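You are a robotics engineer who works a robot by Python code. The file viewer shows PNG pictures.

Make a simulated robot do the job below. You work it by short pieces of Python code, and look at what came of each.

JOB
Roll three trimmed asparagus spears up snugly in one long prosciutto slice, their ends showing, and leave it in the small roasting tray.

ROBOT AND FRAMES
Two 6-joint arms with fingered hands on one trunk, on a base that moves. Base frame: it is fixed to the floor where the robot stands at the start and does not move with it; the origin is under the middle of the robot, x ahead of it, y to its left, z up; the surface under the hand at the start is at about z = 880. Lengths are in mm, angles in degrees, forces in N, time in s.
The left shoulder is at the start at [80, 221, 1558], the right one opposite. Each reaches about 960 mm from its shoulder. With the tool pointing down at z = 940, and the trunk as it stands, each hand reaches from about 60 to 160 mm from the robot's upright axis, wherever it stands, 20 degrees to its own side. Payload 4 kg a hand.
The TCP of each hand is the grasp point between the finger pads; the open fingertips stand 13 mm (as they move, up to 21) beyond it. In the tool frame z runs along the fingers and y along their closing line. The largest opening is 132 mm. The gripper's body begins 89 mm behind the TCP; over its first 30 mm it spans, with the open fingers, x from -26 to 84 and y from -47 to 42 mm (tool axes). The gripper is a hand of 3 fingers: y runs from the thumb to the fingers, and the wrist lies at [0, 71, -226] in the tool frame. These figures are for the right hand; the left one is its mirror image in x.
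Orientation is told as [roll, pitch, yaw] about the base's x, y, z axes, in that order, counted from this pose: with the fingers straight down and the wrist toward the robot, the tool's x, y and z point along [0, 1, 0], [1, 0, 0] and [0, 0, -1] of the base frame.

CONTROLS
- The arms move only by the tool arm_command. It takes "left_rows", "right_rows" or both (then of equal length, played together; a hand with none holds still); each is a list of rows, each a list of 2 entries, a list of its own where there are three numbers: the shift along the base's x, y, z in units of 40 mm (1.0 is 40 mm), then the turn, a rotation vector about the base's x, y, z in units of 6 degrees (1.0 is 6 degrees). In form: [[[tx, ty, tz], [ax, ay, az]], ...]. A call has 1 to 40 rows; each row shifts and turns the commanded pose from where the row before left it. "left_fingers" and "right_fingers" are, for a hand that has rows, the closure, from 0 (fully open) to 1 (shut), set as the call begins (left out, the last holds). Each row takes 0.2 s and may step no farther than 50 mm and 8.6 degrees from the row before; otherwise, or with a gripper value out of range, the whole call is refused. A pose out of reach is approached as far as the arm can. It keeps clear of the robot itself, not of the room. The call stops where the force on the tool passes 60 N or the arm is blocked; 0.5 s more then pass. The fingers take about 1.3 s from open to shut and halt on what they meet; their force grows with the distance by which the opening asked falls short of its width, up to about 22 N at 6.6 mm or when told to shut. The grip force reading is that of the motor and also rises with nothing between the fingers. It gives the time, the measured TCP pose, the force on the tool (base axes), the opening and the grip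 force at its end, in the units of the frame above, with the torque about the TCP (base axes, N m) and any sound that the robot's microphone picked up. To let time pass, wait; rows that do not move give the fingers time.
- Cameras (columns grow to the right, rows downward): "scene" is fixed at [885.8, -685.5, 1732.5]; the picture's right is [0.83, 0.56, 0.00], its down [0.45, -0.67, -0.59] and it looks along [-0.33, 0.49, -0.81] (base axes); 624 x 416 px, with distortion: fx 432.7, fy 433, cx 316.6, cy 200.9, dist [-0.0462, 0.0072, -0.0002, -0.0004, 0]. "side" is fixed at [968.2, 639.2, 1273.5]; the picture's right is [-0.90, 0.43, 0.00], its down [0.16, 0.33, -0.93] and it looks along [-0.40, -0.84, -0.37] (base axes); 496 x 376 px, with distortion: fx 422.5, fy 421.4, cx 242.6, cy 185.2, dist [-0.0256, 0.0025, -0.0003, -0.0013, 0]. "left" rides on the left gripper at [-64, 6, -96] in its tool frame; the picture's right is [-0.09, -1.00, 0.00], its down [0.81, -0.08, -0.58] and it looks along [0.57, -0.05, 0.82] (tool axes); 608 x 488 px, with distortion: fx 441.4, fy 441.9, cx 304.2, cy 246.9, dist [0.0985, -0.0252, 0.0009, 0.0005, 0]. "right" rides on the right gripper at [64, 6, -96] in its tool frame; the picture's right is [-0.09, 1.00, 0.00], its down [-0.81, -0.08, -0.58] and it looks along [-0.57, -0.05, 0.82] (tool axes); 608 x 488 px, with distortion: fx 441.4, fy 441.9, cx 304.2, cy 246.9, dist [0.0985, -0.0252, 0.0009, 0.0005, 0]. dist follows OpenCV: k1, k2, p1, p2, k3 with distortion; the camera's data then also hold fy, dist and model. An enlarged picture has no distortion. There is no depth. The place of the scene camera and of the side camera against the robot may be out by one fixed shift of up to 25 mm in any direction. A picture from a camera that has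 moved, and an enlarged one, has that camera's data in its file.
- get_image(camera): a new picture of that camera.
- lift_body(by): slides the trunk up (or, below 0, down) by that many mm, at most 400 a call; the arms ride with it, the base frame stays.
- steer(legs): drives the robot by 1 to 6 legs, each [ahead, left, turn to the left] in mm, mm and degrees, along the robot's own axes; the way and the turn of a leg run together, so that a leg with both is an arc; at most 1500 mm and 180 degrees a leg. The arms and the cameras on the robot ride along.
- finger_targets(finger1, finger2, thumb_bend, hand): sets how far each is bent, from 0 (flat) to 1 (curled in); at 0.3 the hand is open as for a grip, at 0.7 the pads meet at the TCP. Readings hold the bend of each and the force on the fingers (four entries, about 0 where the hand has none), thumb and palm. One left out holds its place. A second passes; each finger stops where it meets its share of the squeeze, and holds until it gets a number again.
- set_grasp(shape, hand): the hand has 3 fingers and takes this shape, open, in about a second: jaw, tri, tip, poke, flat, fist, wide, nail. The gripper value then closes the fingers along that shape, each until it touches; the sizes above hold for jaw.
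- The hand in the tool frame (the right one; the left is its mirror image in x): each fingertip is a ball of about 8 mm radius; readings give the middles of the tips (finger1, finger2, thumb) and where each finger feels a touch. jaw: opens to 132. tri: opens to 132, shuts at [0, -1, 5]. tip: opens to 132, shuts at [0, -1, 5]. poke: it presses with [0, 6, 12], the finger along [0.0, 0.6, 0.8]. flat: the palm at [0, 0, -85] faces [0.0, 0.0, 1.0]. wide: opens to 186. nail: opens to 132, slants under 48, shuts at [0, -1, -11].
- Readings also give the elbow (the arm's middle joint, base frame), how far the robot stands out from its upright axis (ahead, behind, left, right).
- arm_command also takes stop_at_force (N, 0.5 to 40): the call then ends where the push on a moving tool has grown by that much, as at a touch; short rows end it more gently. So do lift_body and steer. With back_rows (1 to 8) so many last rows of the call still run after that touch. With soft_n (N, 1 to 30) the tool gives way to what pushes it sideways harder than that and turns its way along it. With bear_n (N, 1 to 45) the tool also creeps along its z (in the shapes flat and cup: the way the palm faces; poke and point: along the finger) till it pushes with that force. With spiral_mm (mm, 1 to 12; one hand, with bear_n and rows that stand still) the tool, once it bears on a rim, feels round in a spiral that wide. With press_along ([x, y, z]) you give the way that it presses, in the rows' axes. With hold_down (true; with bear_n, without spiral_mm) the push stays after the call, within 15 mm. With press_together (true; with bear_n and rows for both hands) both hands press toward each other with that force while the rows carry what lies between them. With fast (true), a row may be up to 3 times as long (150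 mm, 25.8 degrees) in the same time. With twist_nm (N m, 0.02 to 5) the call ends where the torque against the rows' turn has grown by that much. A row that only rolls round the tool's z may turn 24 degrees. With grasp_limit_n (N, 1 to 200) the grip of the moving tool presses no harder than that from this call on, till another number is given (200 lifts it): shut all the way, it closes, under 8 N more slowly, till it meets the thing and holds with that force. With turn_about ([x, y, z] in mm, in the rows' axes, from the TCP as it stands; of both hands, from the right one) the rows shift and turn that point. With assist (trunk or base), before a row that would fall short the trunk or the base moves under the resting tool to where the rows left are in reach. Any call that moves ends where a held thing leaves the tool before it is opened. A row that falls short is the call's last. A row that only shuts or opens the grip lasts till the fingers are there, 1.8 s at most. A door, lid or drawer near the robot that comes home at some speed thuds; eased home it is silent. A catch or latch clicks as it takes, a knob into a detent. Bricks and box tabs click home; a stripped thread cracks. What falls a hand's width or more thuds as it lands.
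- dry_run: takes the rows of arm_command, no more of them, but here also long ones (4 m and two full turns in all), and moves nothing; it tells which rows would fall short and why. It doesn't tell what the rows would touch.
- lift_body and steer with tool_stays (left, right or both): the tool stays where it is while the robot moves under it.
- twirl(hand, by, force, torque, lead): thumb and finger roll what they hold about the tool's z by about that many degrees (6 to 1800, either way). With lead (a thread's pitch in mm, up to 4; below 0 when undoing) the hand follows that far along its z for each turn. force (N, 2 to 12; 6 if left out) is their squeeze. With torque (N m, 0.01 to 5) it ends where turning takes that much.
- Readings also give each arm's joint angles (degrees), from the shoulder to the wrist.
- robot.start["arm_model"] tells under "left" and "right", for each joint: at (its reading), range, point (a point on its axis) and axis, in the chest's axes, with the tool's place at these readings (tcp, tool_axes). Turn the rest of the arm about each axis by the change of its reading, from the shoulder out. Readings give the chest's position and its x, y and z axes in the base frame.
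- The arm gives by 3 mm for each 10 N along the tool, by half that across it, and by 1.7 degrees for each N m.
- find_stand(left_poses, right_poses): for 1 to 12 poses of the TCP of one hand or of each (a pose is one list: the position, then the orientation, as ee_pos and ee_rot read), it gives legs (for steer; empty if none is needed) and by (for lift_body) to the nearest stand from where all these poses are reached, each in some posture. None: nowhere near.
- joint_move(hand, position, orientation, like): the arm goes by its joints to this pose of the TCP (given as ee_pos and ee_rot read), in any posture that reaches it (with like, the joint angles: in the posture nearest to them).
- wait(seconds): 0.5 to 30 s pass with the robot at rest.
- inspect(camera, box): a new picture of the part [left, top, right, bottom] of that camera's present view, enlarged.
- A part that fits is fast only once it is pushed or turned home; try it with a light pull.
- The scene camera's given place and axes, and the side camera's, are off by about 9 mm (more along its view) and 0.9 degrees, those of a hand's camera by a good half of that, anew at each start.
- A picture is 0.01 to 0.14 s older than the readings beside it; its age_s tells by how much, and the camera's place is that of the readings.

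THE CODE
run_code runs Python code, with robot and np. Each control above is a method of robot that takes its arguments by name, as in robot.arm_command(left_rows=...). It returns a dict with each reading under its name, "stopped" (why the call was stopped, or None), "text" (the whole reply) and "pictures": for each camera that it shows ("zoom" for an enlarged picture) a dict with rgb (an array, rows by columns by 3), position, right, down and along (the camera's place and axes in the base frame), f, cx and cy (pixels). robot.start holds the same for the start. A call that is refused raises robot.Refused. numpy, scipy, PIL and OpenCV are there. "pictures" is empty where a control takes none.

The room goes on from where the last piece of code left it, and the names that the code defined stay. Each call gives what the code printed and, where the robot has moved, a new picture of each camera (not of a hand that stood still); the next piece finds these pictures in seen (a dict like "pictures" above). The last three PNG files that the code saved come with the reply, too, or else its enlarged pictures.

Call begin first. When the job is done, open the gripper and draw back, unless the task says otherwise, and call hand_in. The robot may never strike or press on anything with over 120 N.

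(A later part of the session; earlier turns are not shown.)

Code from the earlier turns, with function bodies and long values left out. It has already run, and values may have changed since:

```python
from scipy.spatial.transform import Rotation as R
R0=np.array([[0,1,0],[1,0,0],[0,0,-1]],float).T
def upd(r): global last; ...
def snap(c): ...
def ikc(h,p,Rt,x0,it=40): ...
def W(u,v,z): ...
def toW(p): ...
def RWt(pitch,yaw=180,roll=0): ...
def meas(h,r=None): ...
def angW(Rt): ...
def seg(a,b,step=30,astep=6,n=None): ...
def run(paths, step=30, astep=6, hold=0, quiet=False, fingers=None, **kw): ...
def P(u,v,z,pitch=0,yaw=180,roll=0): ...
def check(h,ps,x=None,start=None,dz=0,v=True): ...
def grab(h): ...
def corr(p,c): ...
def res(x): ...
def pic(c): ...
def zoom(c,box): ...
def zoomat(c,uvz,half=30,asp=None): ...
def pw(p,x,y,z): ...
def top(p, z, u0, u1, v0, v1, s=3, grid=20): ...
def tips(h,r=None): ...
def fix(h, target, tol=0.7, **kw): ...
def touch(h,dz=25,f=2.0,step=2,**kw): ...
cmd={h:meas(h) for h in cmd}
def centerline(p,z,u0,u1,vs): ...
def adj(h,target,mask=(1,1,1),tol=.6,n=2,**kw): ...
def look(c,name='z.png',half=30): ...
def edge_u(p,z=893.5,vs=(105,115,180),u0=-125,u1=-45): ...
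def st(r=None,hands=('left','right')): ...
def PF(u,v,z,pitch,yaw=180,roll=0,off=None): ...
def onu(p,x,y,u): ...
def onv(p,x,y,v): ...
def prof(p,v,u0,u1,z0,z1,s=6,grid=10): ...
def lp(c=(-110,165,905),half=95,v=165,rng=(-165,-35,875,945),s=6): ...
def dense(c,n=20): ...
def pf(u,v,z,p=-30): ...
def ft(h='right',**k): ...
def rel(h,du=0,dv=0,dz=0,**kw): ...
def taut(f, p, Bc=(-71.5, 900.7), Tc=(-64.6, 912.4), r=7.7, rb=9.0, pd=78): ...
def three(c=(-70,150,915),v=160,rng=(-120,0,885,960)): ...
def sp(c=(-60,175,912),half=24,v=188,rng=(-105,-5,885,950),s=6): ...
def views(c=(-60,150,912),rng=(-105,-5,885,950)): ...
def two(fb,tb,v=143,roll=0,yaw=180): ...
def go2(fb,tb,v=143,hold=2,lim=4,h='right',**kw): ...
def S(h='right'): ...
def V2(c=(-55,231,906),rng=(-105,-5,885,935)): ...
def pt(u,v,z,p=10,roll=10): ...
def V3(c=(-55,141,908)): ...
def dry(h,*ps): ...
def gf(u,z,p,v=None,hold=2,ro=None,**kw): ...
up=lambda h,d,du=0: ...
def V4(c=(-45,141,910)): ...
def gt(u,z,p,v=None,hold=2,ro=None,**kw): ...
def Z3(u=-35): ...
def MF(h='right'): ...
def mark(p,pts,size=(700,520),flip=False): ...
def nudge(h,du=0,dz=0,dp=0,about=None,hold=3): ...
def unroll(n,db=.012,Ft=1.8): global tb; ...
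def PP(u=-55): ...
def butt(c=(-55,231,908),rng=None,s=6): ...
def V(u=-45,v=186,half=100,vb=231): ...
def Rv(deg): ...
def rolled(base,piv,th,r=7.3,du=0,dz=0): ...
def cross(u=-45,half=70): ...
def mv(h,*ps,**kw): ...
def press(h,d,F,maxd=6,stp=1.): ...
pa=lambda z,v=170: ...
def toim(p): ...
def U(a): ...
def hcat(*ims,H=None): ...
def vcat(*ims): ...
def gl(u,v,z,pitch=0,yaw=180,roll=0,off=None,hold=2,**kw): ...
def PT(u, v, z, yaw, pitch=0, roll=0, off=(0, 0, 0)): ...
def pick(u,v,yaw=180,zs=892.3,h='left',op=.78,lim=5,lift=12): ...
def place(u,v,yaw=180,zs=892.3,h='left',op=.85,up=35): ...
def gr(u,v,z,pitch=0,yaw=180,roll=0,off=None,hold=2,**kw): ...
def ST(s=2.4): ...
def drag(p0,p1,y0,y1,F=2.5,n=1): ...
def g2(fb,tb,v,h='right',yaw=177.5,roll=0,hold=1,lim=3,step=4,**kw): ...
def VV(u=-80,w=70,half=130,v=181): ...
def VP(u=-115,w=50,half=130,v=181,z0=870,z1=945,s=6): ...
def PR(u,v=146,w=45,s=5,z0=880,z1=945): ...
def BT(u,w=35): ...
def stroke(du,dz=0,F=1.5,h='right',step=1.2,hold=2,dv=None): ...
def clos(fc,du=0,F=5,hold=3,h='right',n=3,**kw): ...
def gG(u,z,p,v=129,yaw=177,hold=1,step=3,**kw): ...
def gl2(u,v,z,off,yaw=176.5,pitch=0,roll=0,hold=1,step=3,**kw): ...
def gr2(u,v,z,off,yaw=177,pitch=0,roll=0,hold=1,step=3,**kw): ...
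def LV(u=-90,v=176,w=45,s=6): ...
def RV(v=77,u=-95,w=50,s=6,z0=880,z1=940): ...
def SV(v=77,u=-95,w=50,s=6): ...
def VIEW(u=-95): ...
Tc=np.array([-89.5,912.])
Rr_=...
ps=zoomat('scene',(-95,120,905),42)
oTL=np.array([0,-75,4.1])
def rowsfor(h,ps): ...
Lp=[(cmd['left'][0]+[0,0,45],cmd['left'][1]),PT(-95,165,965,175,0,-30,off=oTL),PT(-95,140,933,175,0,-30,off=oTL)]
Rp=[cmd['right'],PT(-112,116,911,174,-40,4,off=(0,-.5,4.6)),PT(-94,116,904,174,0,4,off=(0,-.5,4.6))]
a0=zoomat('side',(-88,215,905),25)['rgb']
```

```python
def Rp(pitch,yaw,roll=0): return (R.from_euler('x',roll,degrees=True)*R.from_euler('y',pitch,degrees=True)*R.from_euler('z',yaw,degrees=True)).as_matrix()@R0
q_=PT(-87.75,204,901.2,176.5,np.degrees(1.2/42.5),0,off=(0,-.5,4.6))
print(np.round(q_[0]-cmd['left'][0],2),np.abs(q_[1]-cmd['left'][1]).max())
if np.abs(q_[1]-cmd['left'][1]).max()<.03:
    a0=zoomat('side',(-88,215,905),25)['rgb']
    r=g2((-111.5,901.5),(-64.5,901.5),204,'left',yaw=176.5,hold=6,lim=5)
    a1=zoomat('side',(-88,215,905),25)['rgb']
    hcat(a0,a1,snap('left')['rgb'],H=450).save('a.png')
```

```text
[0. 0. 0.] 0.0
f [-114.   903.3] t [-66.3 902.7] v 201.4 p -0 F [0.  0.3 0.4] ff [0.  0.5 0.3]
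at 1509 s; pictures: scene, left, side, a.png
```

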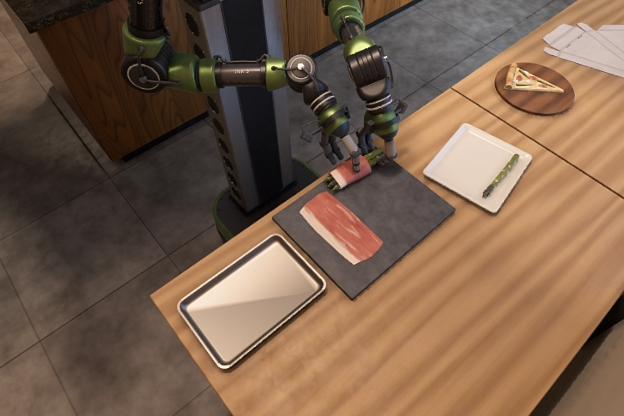

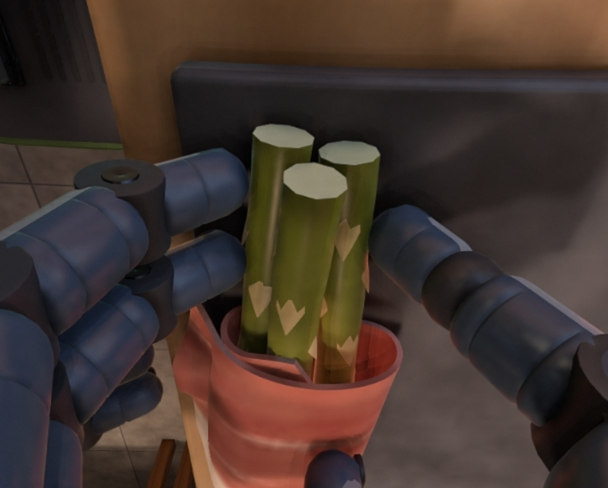

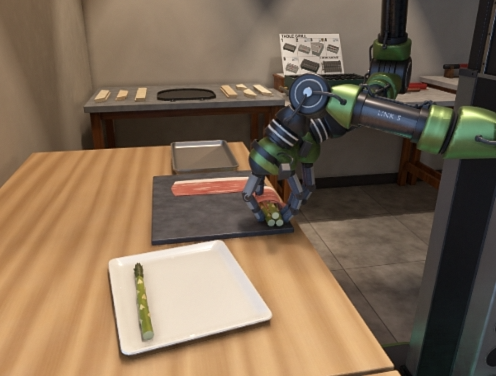

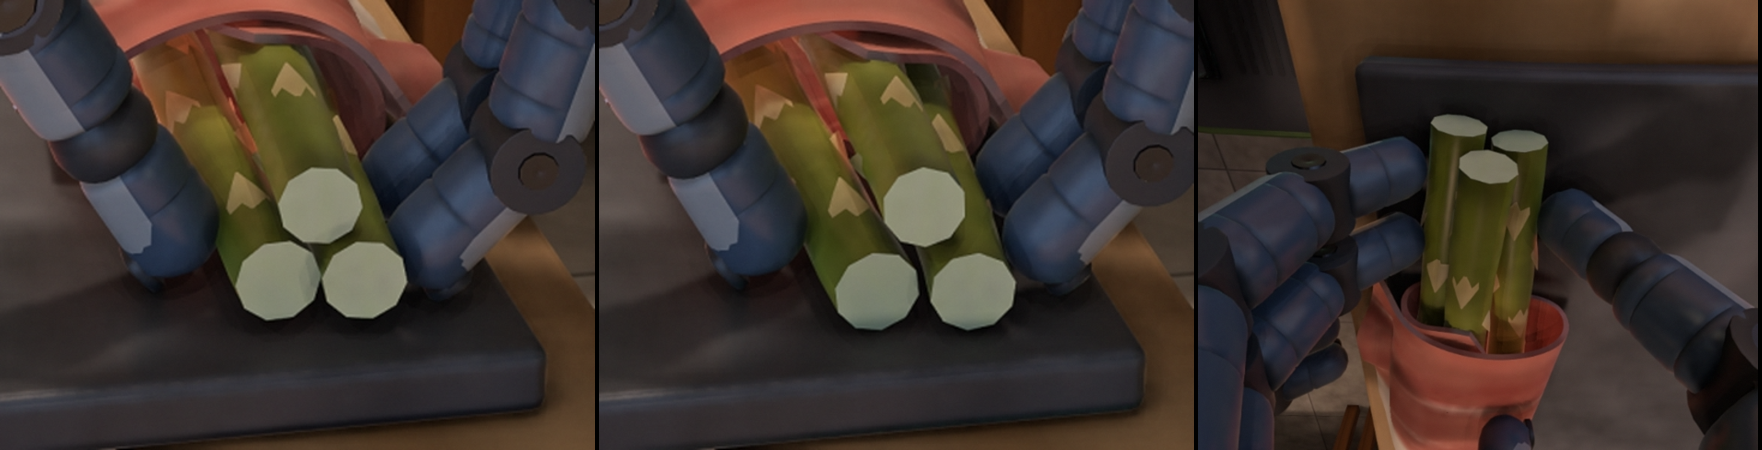

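```python
b0=zoomat('scene',(-95,120,905),42)
r=g2((-109,901.2),(-66.5,901.2),204,'left',yaw=175,hold=6,lim=5)
b1=zoomat('scene',(-95,120,905),42)
hcat(top(b0,900,-150,-40,20,230,s=3.4,grid=10),top(b1,900,-150,-40,20,230,s=3.4,grid=10),b1['rgb'],H=714).save('a.png')
hcat(zoomat('side',(-88,200,905),30)['rgb'],LV(),H=500).save('b.png')
```

```text
f [-110.1  903.1] t [-66.  902.3] v 201.3 p -0 F [-0.2  0.6  1.3] ff [1.7 2.2 3.9]
at 1514 s; pictures: scene, side, a.png, b.png
```

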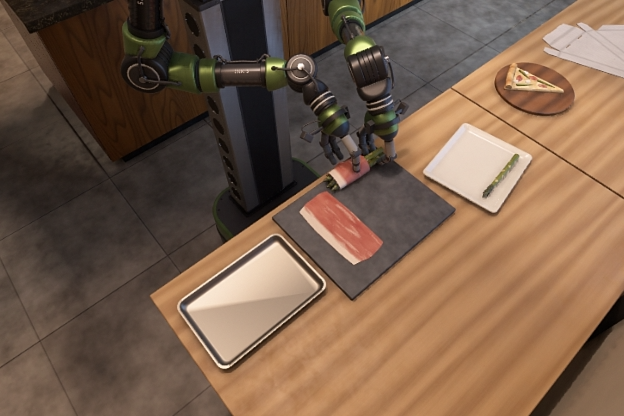

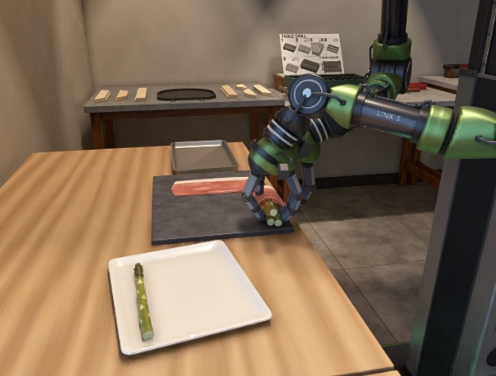

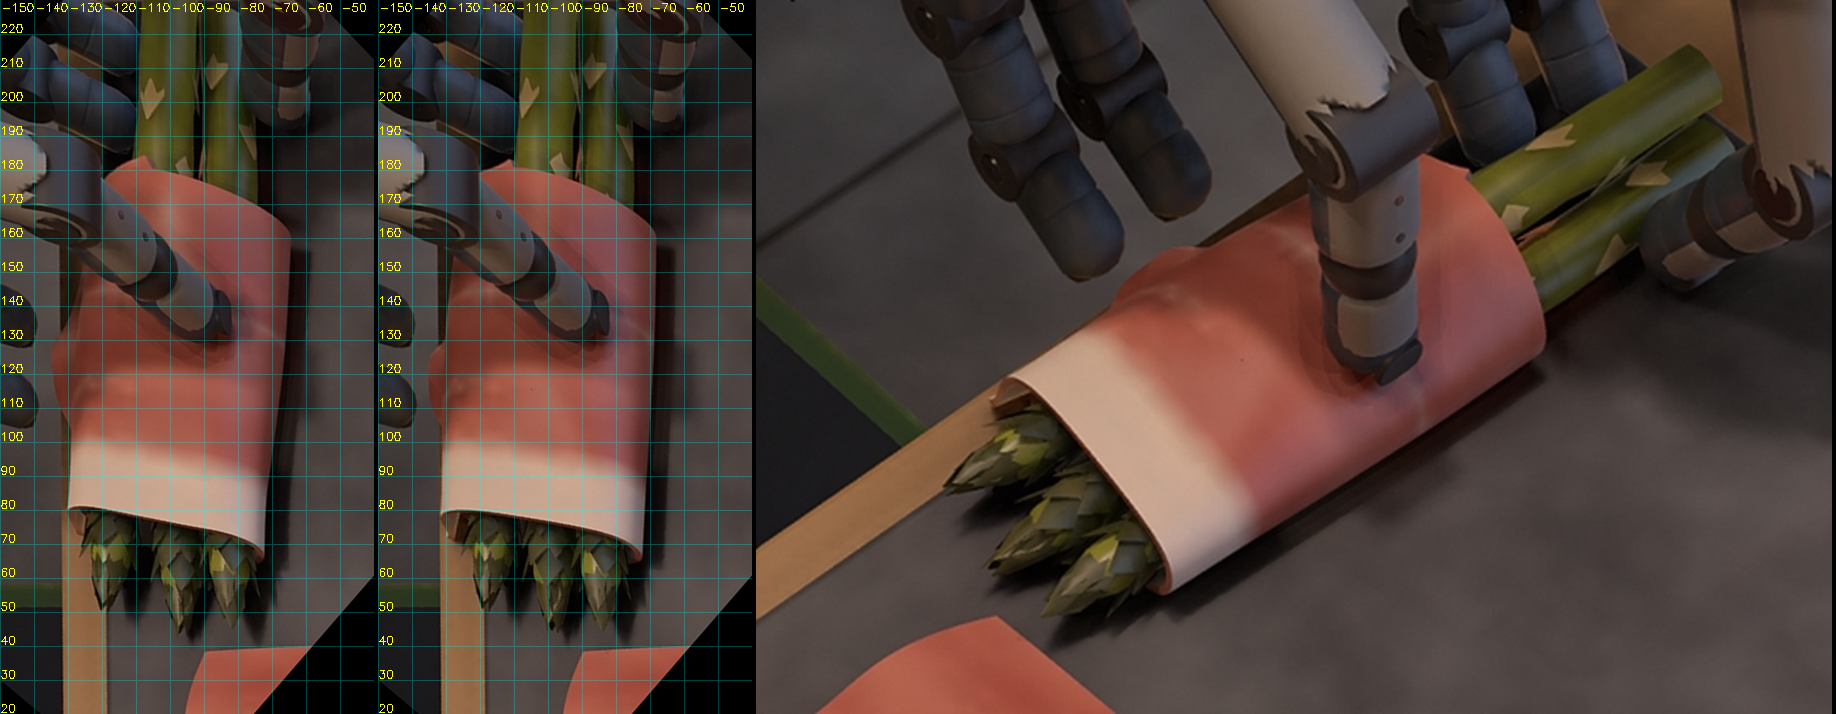

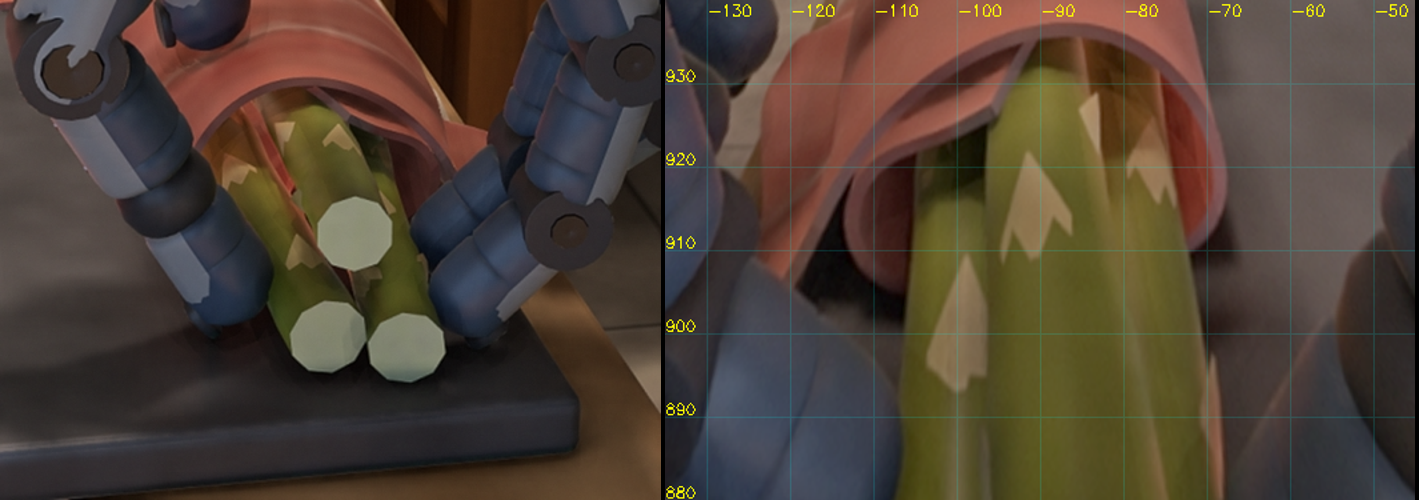

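```python
for fb,tb,v in [((-151,896),(-76,930),125),((-149,902),(-64,927),121),((-146,905),(-56,914),118),((-143,904.5),(-57,903.5),118)]:
    r=g2(fb,tb,v,yaw=174,roll=2,hold=2,lim=2)
def V2(u=-95,v=125):
    ps_=zoomat('scene',(u,v,905),44)
    hcat(top(ps_,900,u-60,u+60,v-105,v+115,s=3.2,grid=10),ps_['rgb'],H=700).save('a.png')
    hcat(zoomat('side',(u,v+60,905),34)['rgb'],snap('left')['rgb'],snap('right')['rgb'],H=480).save('b.png')
V2()
```

```text
f [-148.6  895.9] t [-74.6 929.1] v 122.9 p -24 F [ 0.1 -0.2  0.1] ff [0.  0.  0.1] 
f [-147.1  901.7] t [-64.  926.2] v 117.5 p -16 F [-0.2  0.   0.3] ff [0.  0.1 0. ] 
f [-144.2  903.6] t [-57.1 911.7] v 115.5 p -6 F [ 0.  -0.  -0.3] ff [0. 0. 0.] 
f [-143.4  904.6] t [-57.  902.8] v 115.4 p 1 F [-0.2 -0.4 -0.3] ff [0. 0. 0.]
at 1521 s; pictures: scene, right, side, a.png, b.png
```

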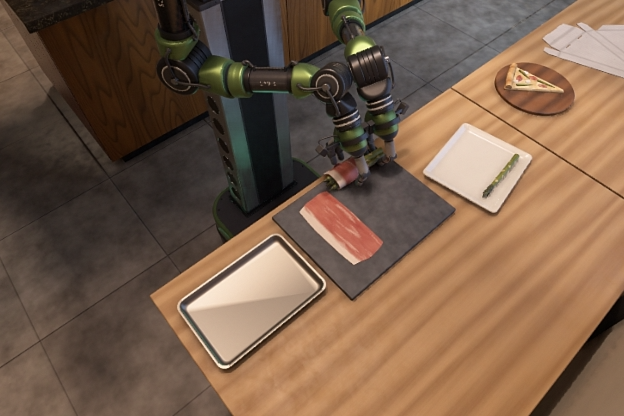

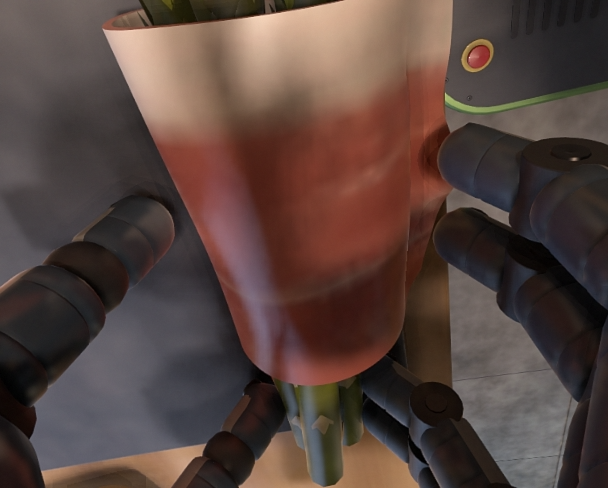

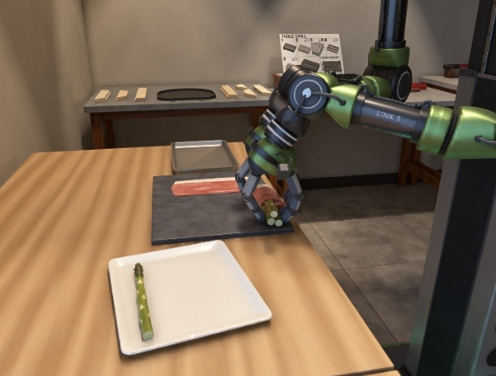

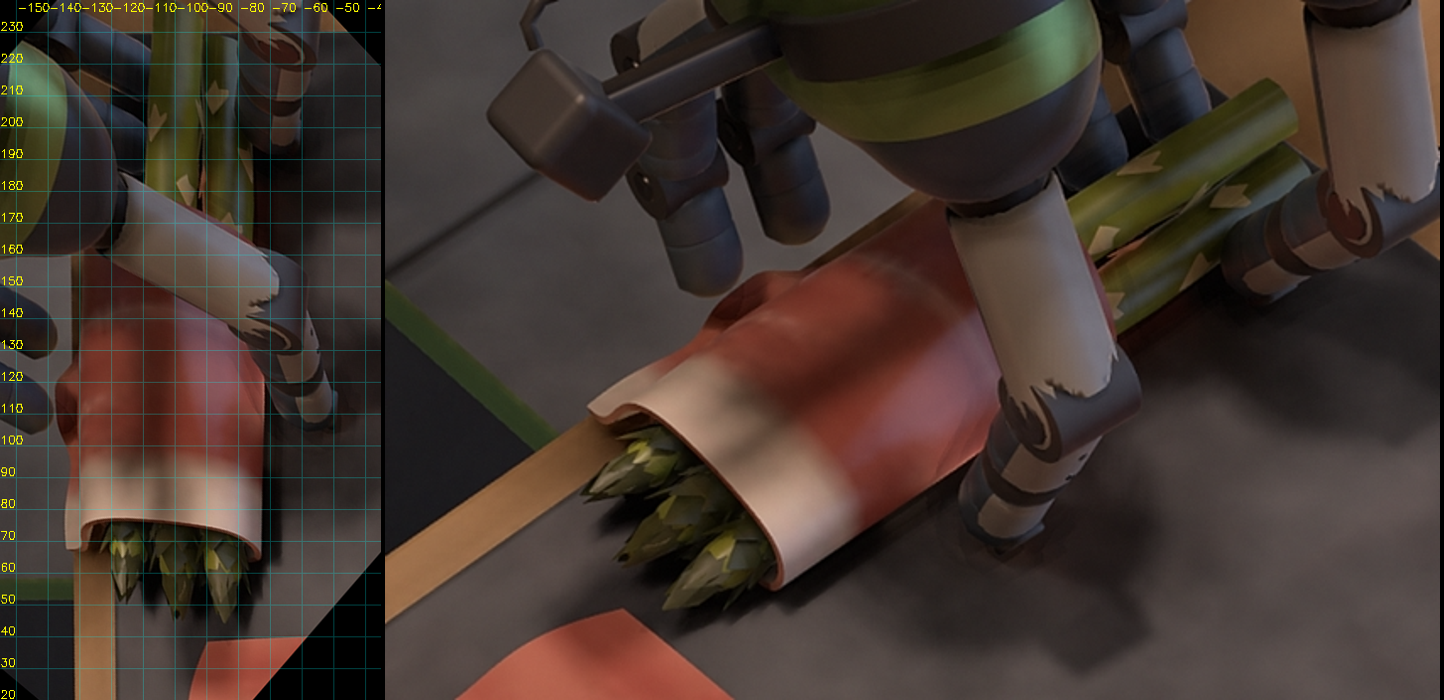

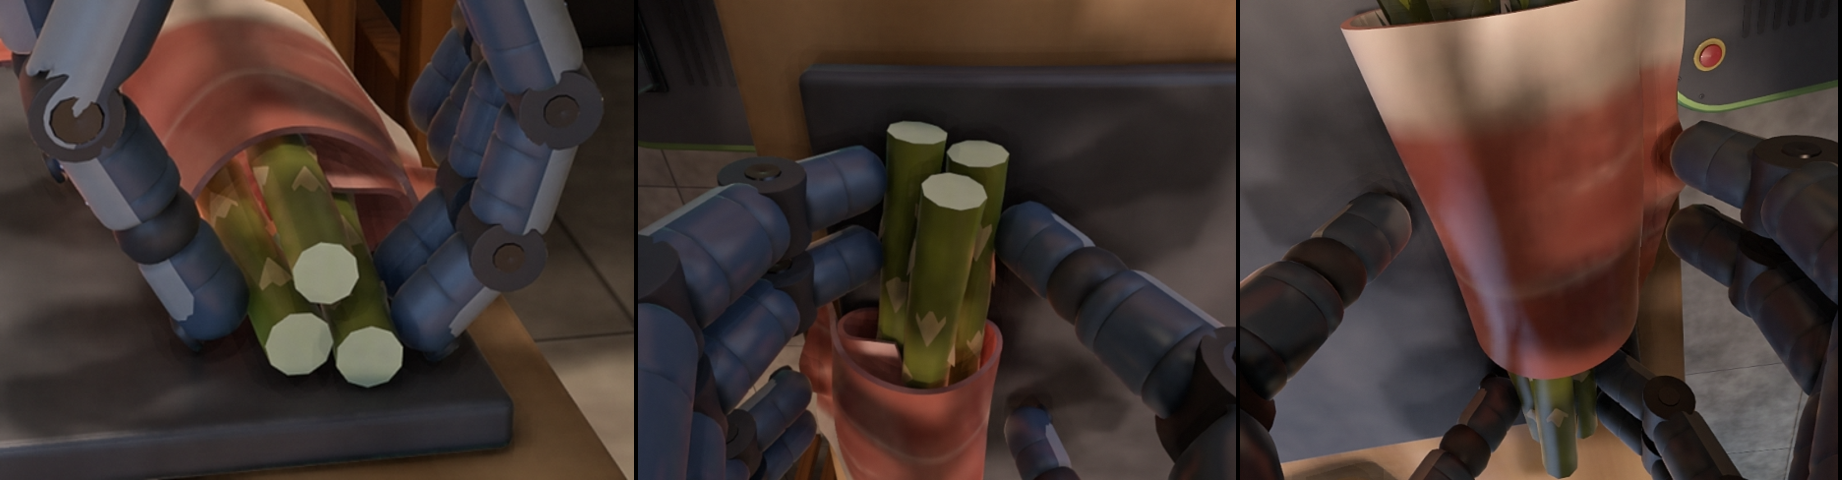

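```python
for fb,tb,v in [((-136,905),(-61,903.5),118),((-130,905.5),(-63,903.5),118),((-125,906.5),(-64,903.5),118),((-121,907.5),(-64,903.5),118)]:
    r=g2(fb,tb,v,yaw=175,roll=1,hold=3,lim=2)
V2()
```

```text
f [-135.3  906.5] t [-60.7 903.9] v 116.6 p 1 F [0.1 0.  0. ] ff [0.1 0.1 0. ] 
f [-129.8  905.9] t [-62.4 904.3] v 115.8 p 2 F [-0.  -0.3 -0.1] ff [0. 0. 0.] 
f [-124.3  906.3] t [-65.9 902.8] v 116.6 p 3 F [-0.2  0.1  0.5] ff [0. 0. 0.] 
f [-121.6  907.3] t [-66.  902.8] v 116.2 p 4 F [-0.7 -0.   0. ] ff [0.  0.1 0.1]
at 1526 s; pictures: scene, right, side, a.png, b.png
```

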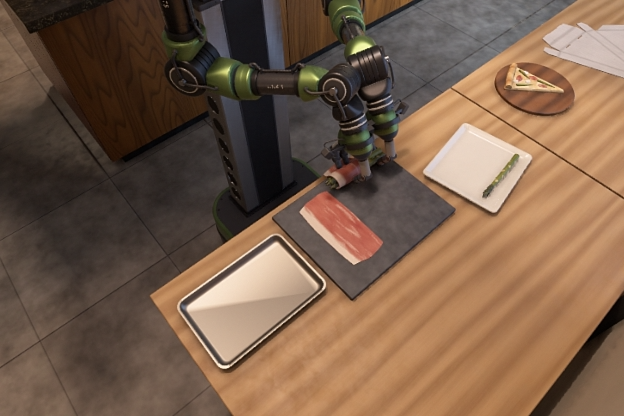

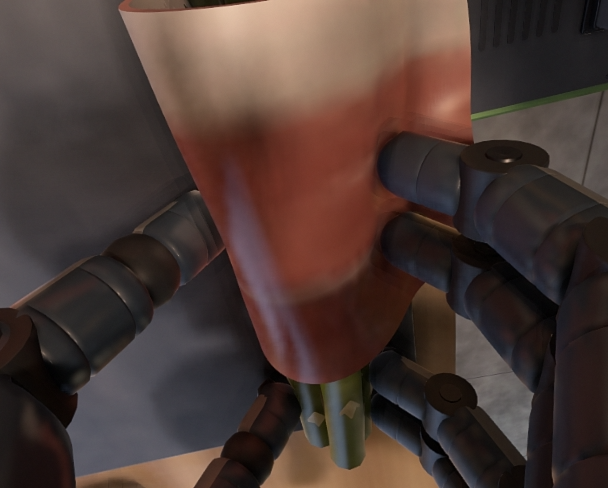

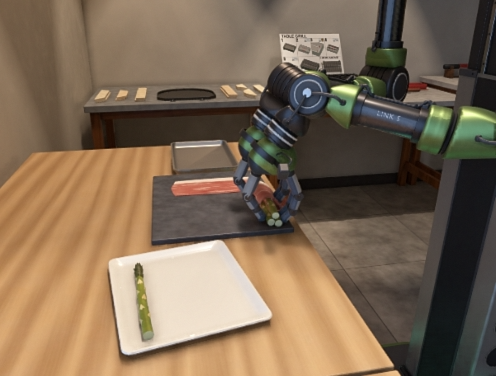

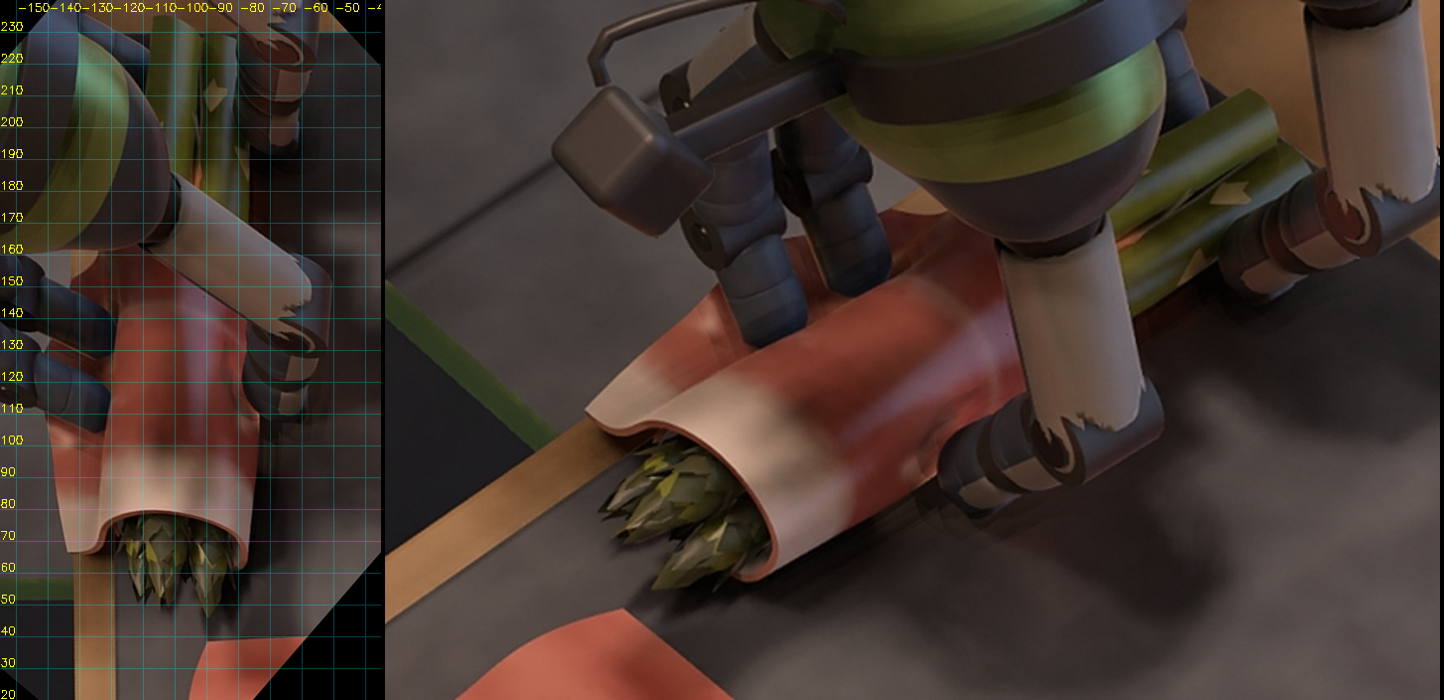

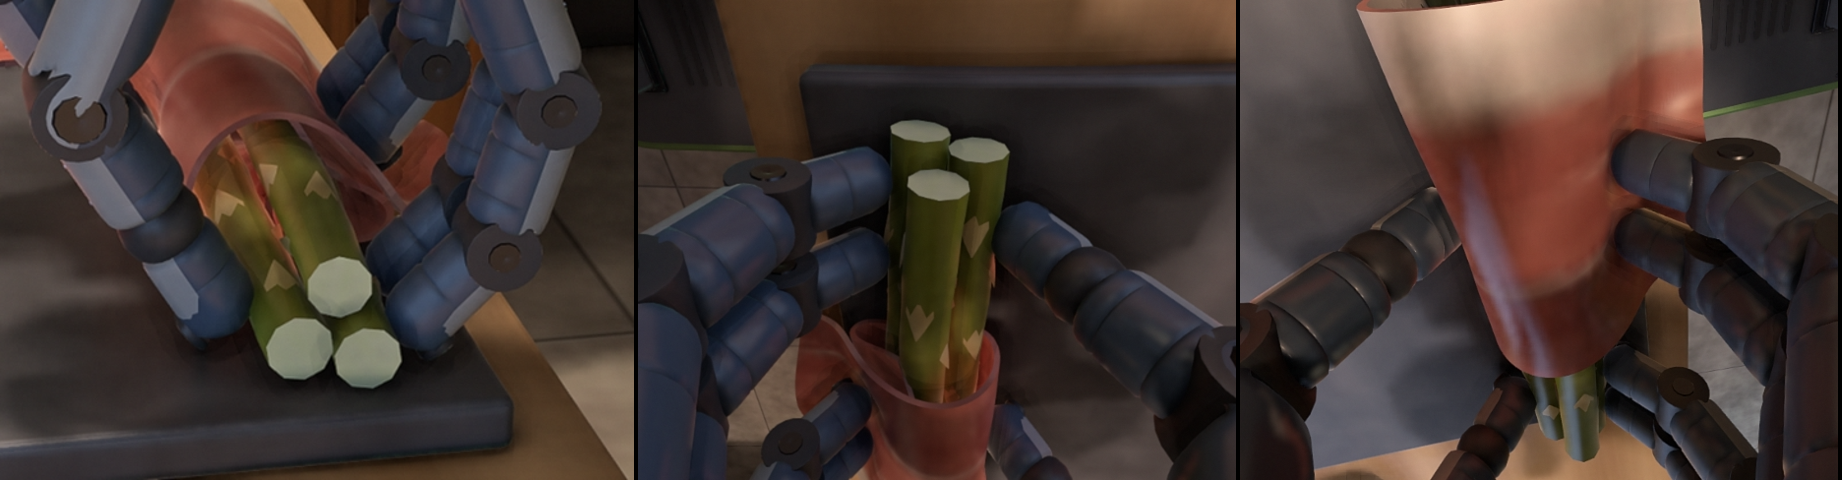

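```python
a=zoomat('left',(-100,165,908),95)['rgb'];b=zoomat('side',(-100,165,908),17)['rgb']
g=lambda im:(255*(im/255.)**.7).astype(np.uint8)
hcat(g(a),g(b),H=700).save('a.png')
hcat(prof(zoomat('left',(-100,165,908),140),165,-145,-60,880,935,s=10),g(zoomat('scene',(-100,70,905),18)['rgb']),H=550).save('b.png')
```

```text
at 1526 s; pictures: a.png, b.png
```

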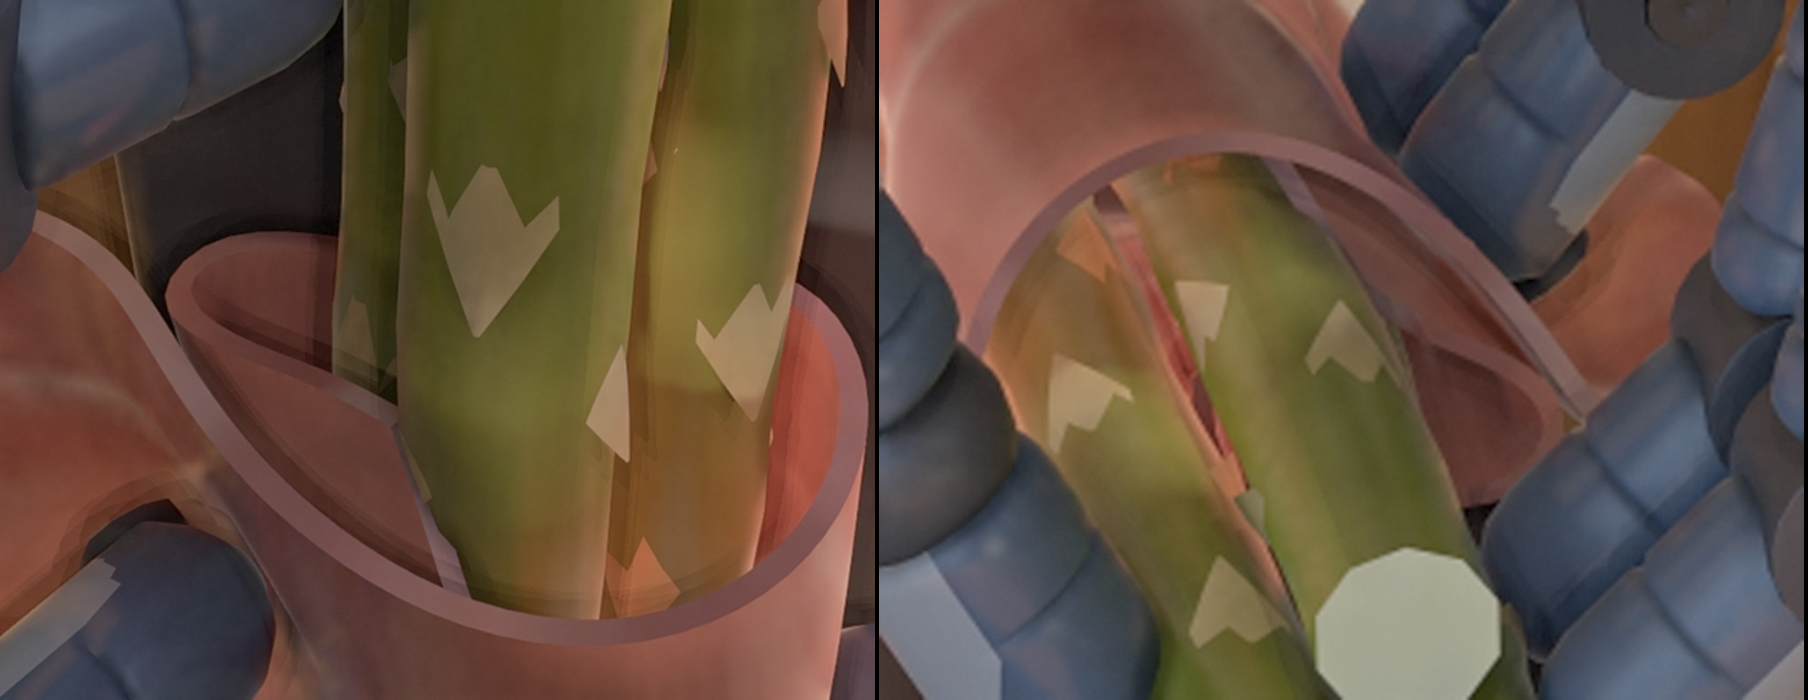

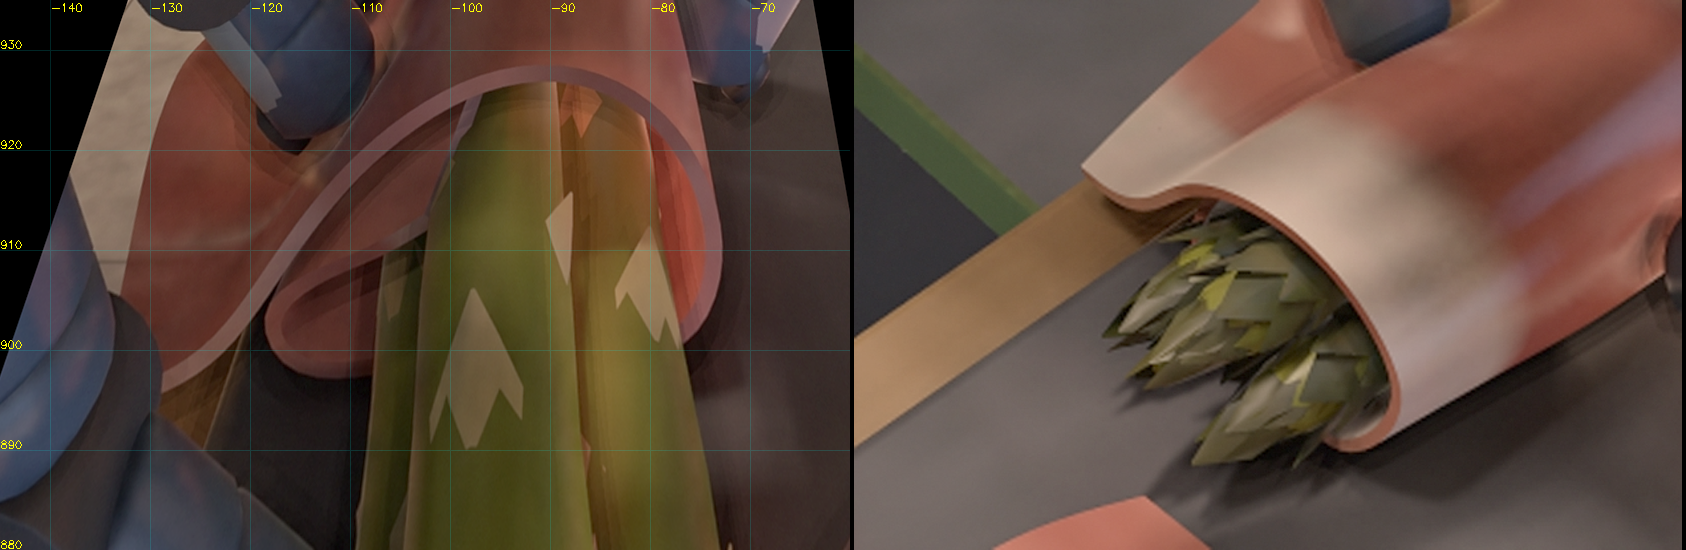

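```python
for fb in [(-128,908),(-138,909),(-150,906),(-154,897),(-153,890.5)]:
    r=g2(fb,(-65,903.8),118,yaw=175,roll=0,hold=2,lim=2)
g=lambda im:(255*(im/255.)**.7).astype(np.uint8)
def V3(u=-100,v=165):
    ps_=zoomat('scene',(u,110,905),34)
    hcat(top(ps_,900,u-60,u+50,30,200,s=4,grid=10),ps_['rgb'],H=680).save('a.png')
    hcat(prof(zoomat('left',(u,v,908),170),v,u-50,u+40,880,935,s=8),g(zoomat('side',(u,v,905),24)['rgb']),g(snap('right')['rgb']),H=440).save('b.png')
V3()
```

```text
f [-128.2  907.9] t [-65.5 903.7] v 118.4 p 4 F [ 0.1 -0.2  0.5] ff [0.  0.1 0. ] 
f [-136.6  908.1] t [-64.  902.2] v 115.8 p 4 F [ 0.2  0.3 -0. ] ff [0. 0. 0.] 
f [-148.9  906.4] t [-63.8 904.1] v 117.0 p 1 F [-0.4  0.1 -0.2] ff [0. 0. 0.] 
f [-153.6  898. ] t [-66.1 903.8] v 116.0 p -4 F [-0.1  0.1 -0.1] ff [0. 0. 0.] 
f [-152.1  890.5] t [-64.8 903.2] v 115.8 p -9 F [0.3 0.2 0.2] ff [0.  0.1 0.1]
at 1531 s; pictures: scene, right, side, a.png, b.png
```

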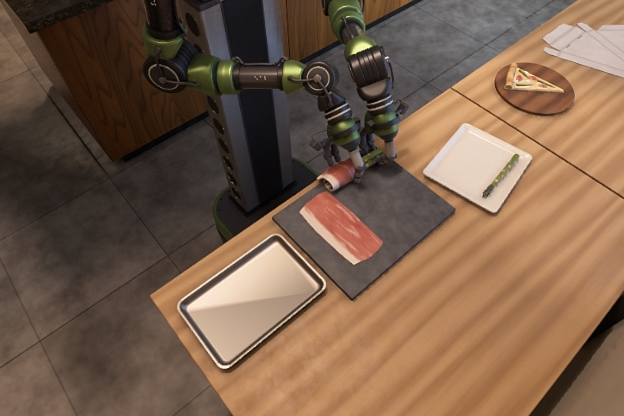

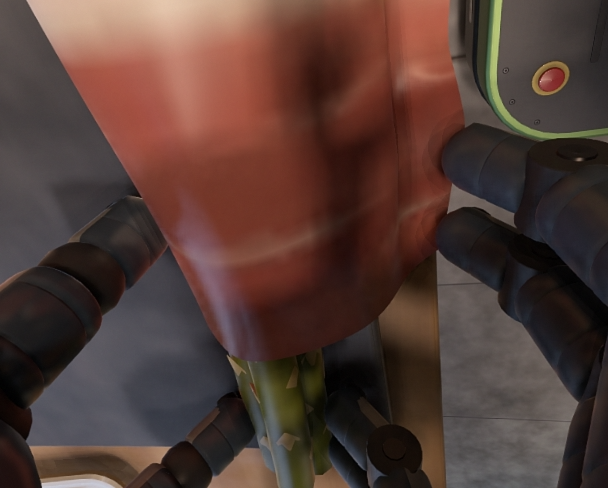

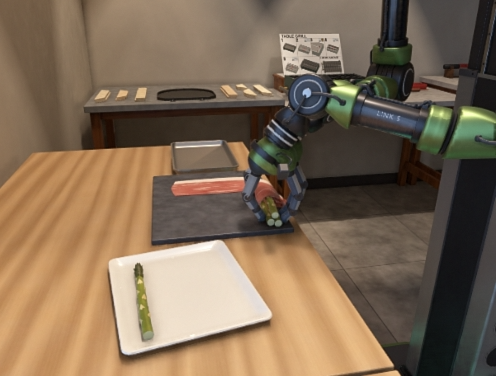

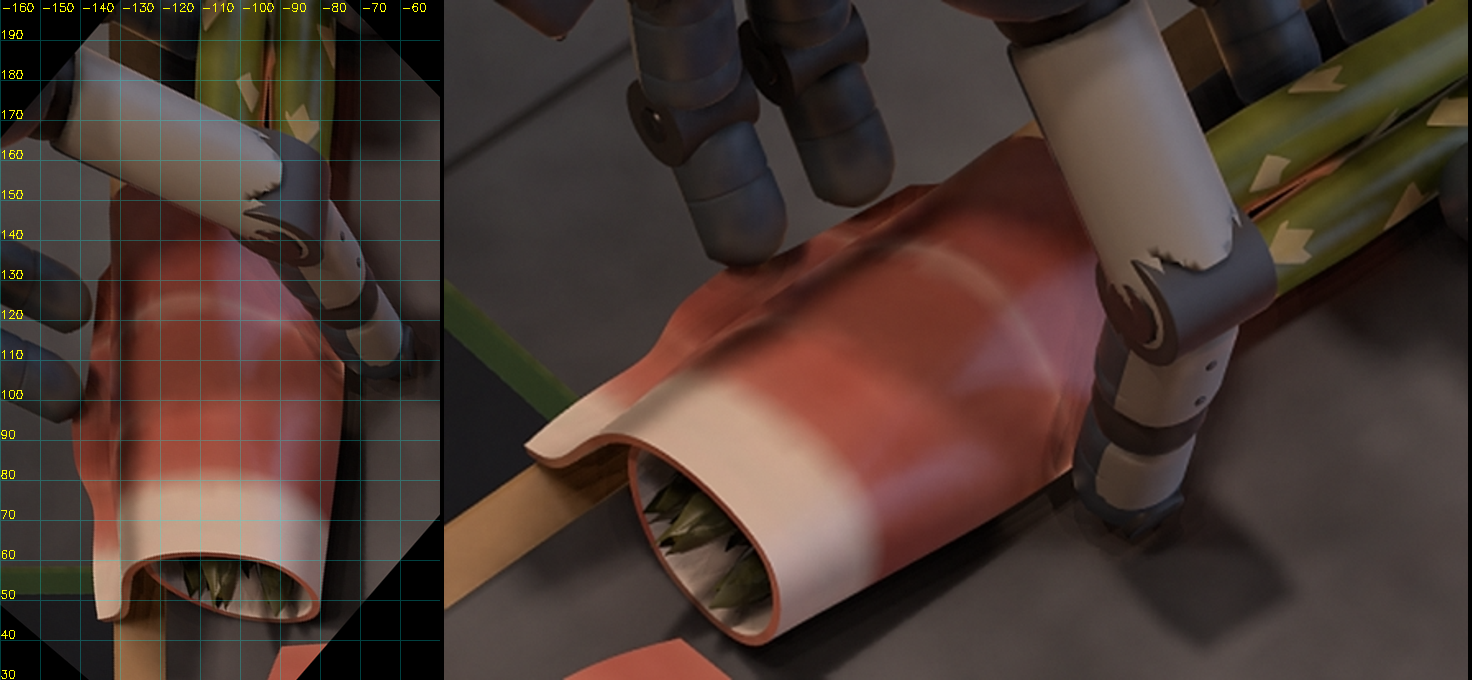

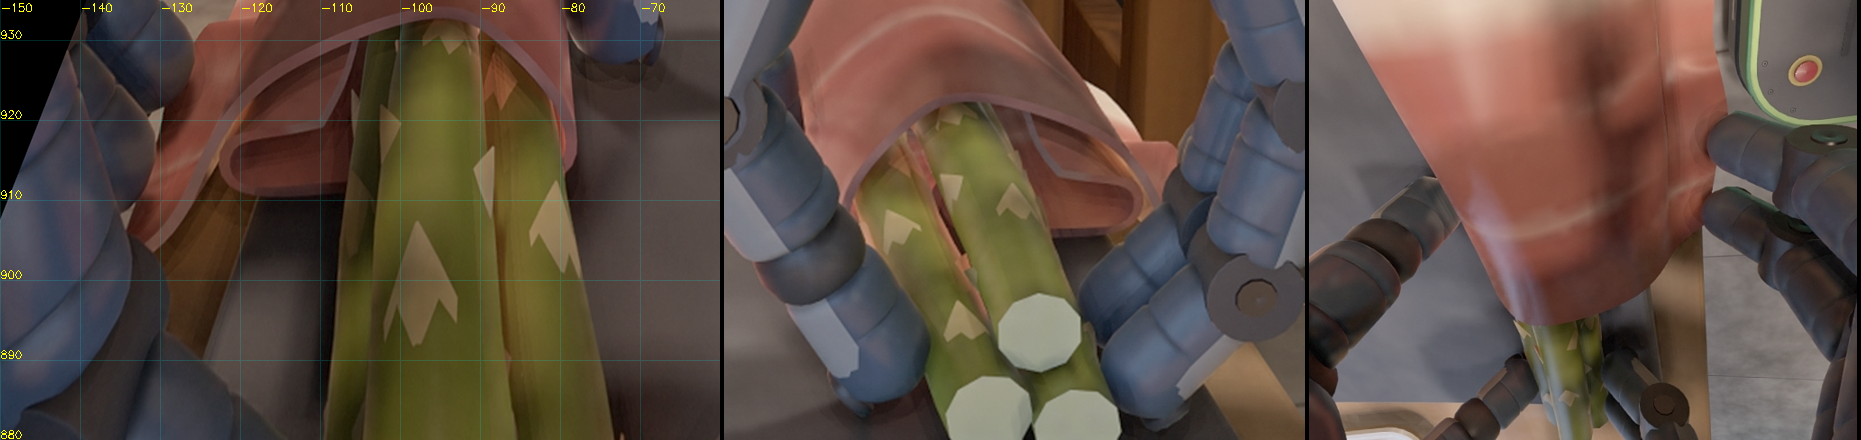

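```python
p0_=zoomat('scene',(-100,90,905),30);l0_=snap('left')['rgb']
r=upd(robot.wait(seconds=1.5))
p1_=zoomat('scene',(-100,90,905),30);l1_=snap('left')['rgb']
hcat(top(p0_,900,-160,-50,20,160,s=4,grid=10),top(p1_,900,-160,-50,20,160,s=4,grid=10),H=560).save('a.png')
hcat(g(l0_),g(l1_),H=488).save('b.png')
print(r['text'][:1500])
```

```text
clock: 1532.4
left_ee_pos: [581.7, -2.1, 907.4]
left_ee_rot: [0.5, -2.0, 159.7]
left_ft_force: [0.1, 0.6, 1.5]
left_mean force: [0.46, 0.71, 1.14]
left_torque: [0.02, 0.0, -0.01]
left_width: 25.1
left_finger_force: 0.1
left_shape: jaw
left_bend: [0.62, 0.62, 0.63]
left_finger forces: [1.3, 1.4, 0.0, 0.0, 3.2, 0.1]
left_fingertips: [[-12.0, 20.5, 4.7], [11.7, 21.1, 4.8], [0.1, -22.2, 3.8]]
left_touch: [[-10.8, 13.5, 6.4], [12.1, 13.9, 7.8], [0.0, -15.1, 6.1]]
left_joint angles: [-33.3, -8.7, 0.0, 109.2, -18.1, -66.6, -149.6]
left_elbow: [295.0, 281.4, 1111.0]
right_ee_pos: [540.1, -78.1, 901.0]
right_ee_rot: [0.2, 7.8, 160.1]
right_ft_force: [-0.1, 0.4, 0.1]
right_mean force: [-0.17, 0.01, 0.0]
right_torque: [0.01, 0.04, -0.01]
right_width: 70.0
right_finger_force: 0.0
right_shape: jaw
right_bend: [0.49, 0.48, 0.48]
right_finger forces: [0.0, 0.1, 0.1, 0.0, 0.0, 0.0]
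right_fingertips: [[12.1, 43.3, 4.1], [-11.6, 44.0, 5.4], [0.0, -44.8, 4.0]]
right_joint angles: [-40.3, -15.7, 0.0, 111.9, -36.1, -63.6, -128.0]
right_elbow: [133.2, -191.1, 1119.0]
trunk travel left (down, up): [-740.0, 100.0]
robot x, y, heading: [173.4, 71.8, -14.8]
stands out: [481.0, 290.0, 320.0, 335.0]
chest position: [173.4, 71.4, 1488.0]
chest axes: [[0.9658, -0.2593, -0.0011], [0.2593, 0.9658, 0.0], [0.001, -0.0003, 1.0]]
at 1532 s; pictures: scene, side, a.png, b.png
```

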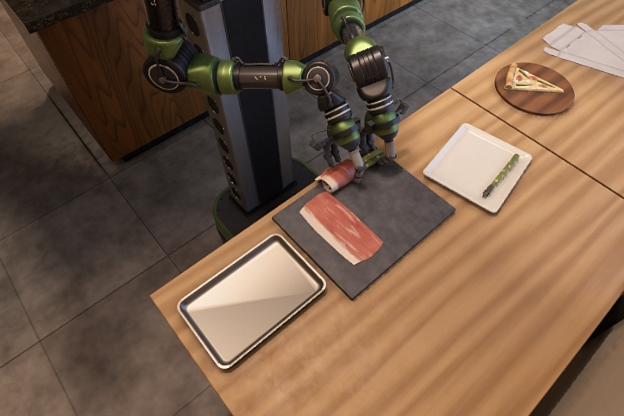

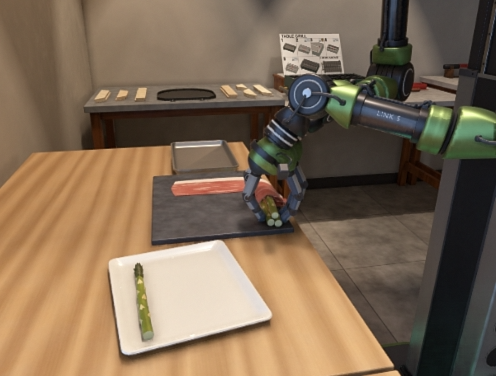

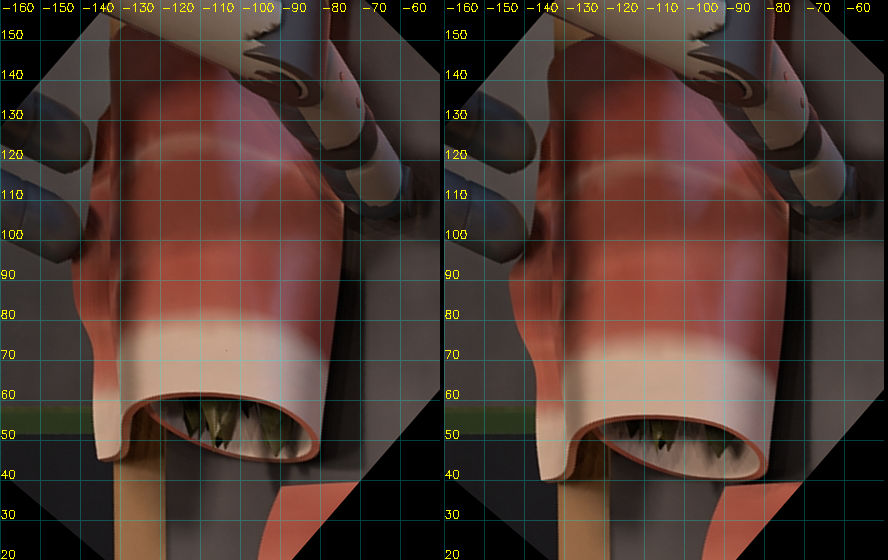

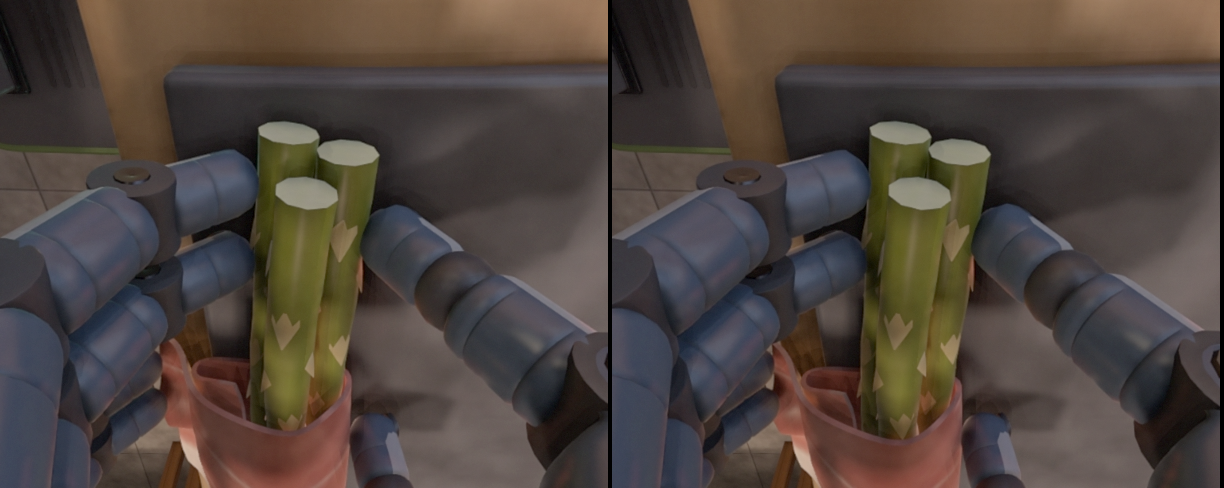

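```python
r=g2((-112.0,901.7),(-64.5,901.7),204,'left',yaw=175,hold=1,lim=5)
p0_=zoomat('scene',(-100,90,905),30)
r=g2((-162,889),(-61,904),108,yaw=176,roll=0,hold=0,lim=2,step=8)
r=g2((-162,879),(-61,904),90,yaw=176,roll=0,hold=1,lim=2,step=10)
p1_=zoomat('scene',(-100,90,905),30)
hcat(top(p0_,900,-160,-50,20,160,s=4,grid=10),top(p1_,900,-160,-50,20,160,s=4,grid=10),p1_['rgb'],H=560).save('a.png')
hcat(prof(zoomat('left',(-100,135,908),170),135,-150,-60,880,935,s=8),g(zoomat('side',(-100,150,905),26)['rgb']),g(snap('right')['rgb']),H=440).save('b.png')
S('left')
```

```text
f [-113.1  903.6] t [-67.1 903. ] v 201.7 p -0 F [ 0.4 -0.2  0.6] ff [0.1 0.1 0. ] 
f [-160.   888.1] t [-60.5 902.5] v 105.2 p -8 F [-1.  -0.6  0.8] ff [0.1 0.  0. ] 
f [-161.6  879.5] t [-61.2 903.6] v 86.9 p -14 F [ 0.7 -1.1 -0.1] ff [0. 0. 0.] 
f [-112.9  904.7] t [-65.6 904.3] v 200.6 F [ 0.1  0.5 -0.5] ff [0.  0.3 0.1 0.  0.2 0. ] bend [0.61, 0.6, 0.61] None
at 1536 s; pictures: scene, right, left, side, a.png, b.png
```

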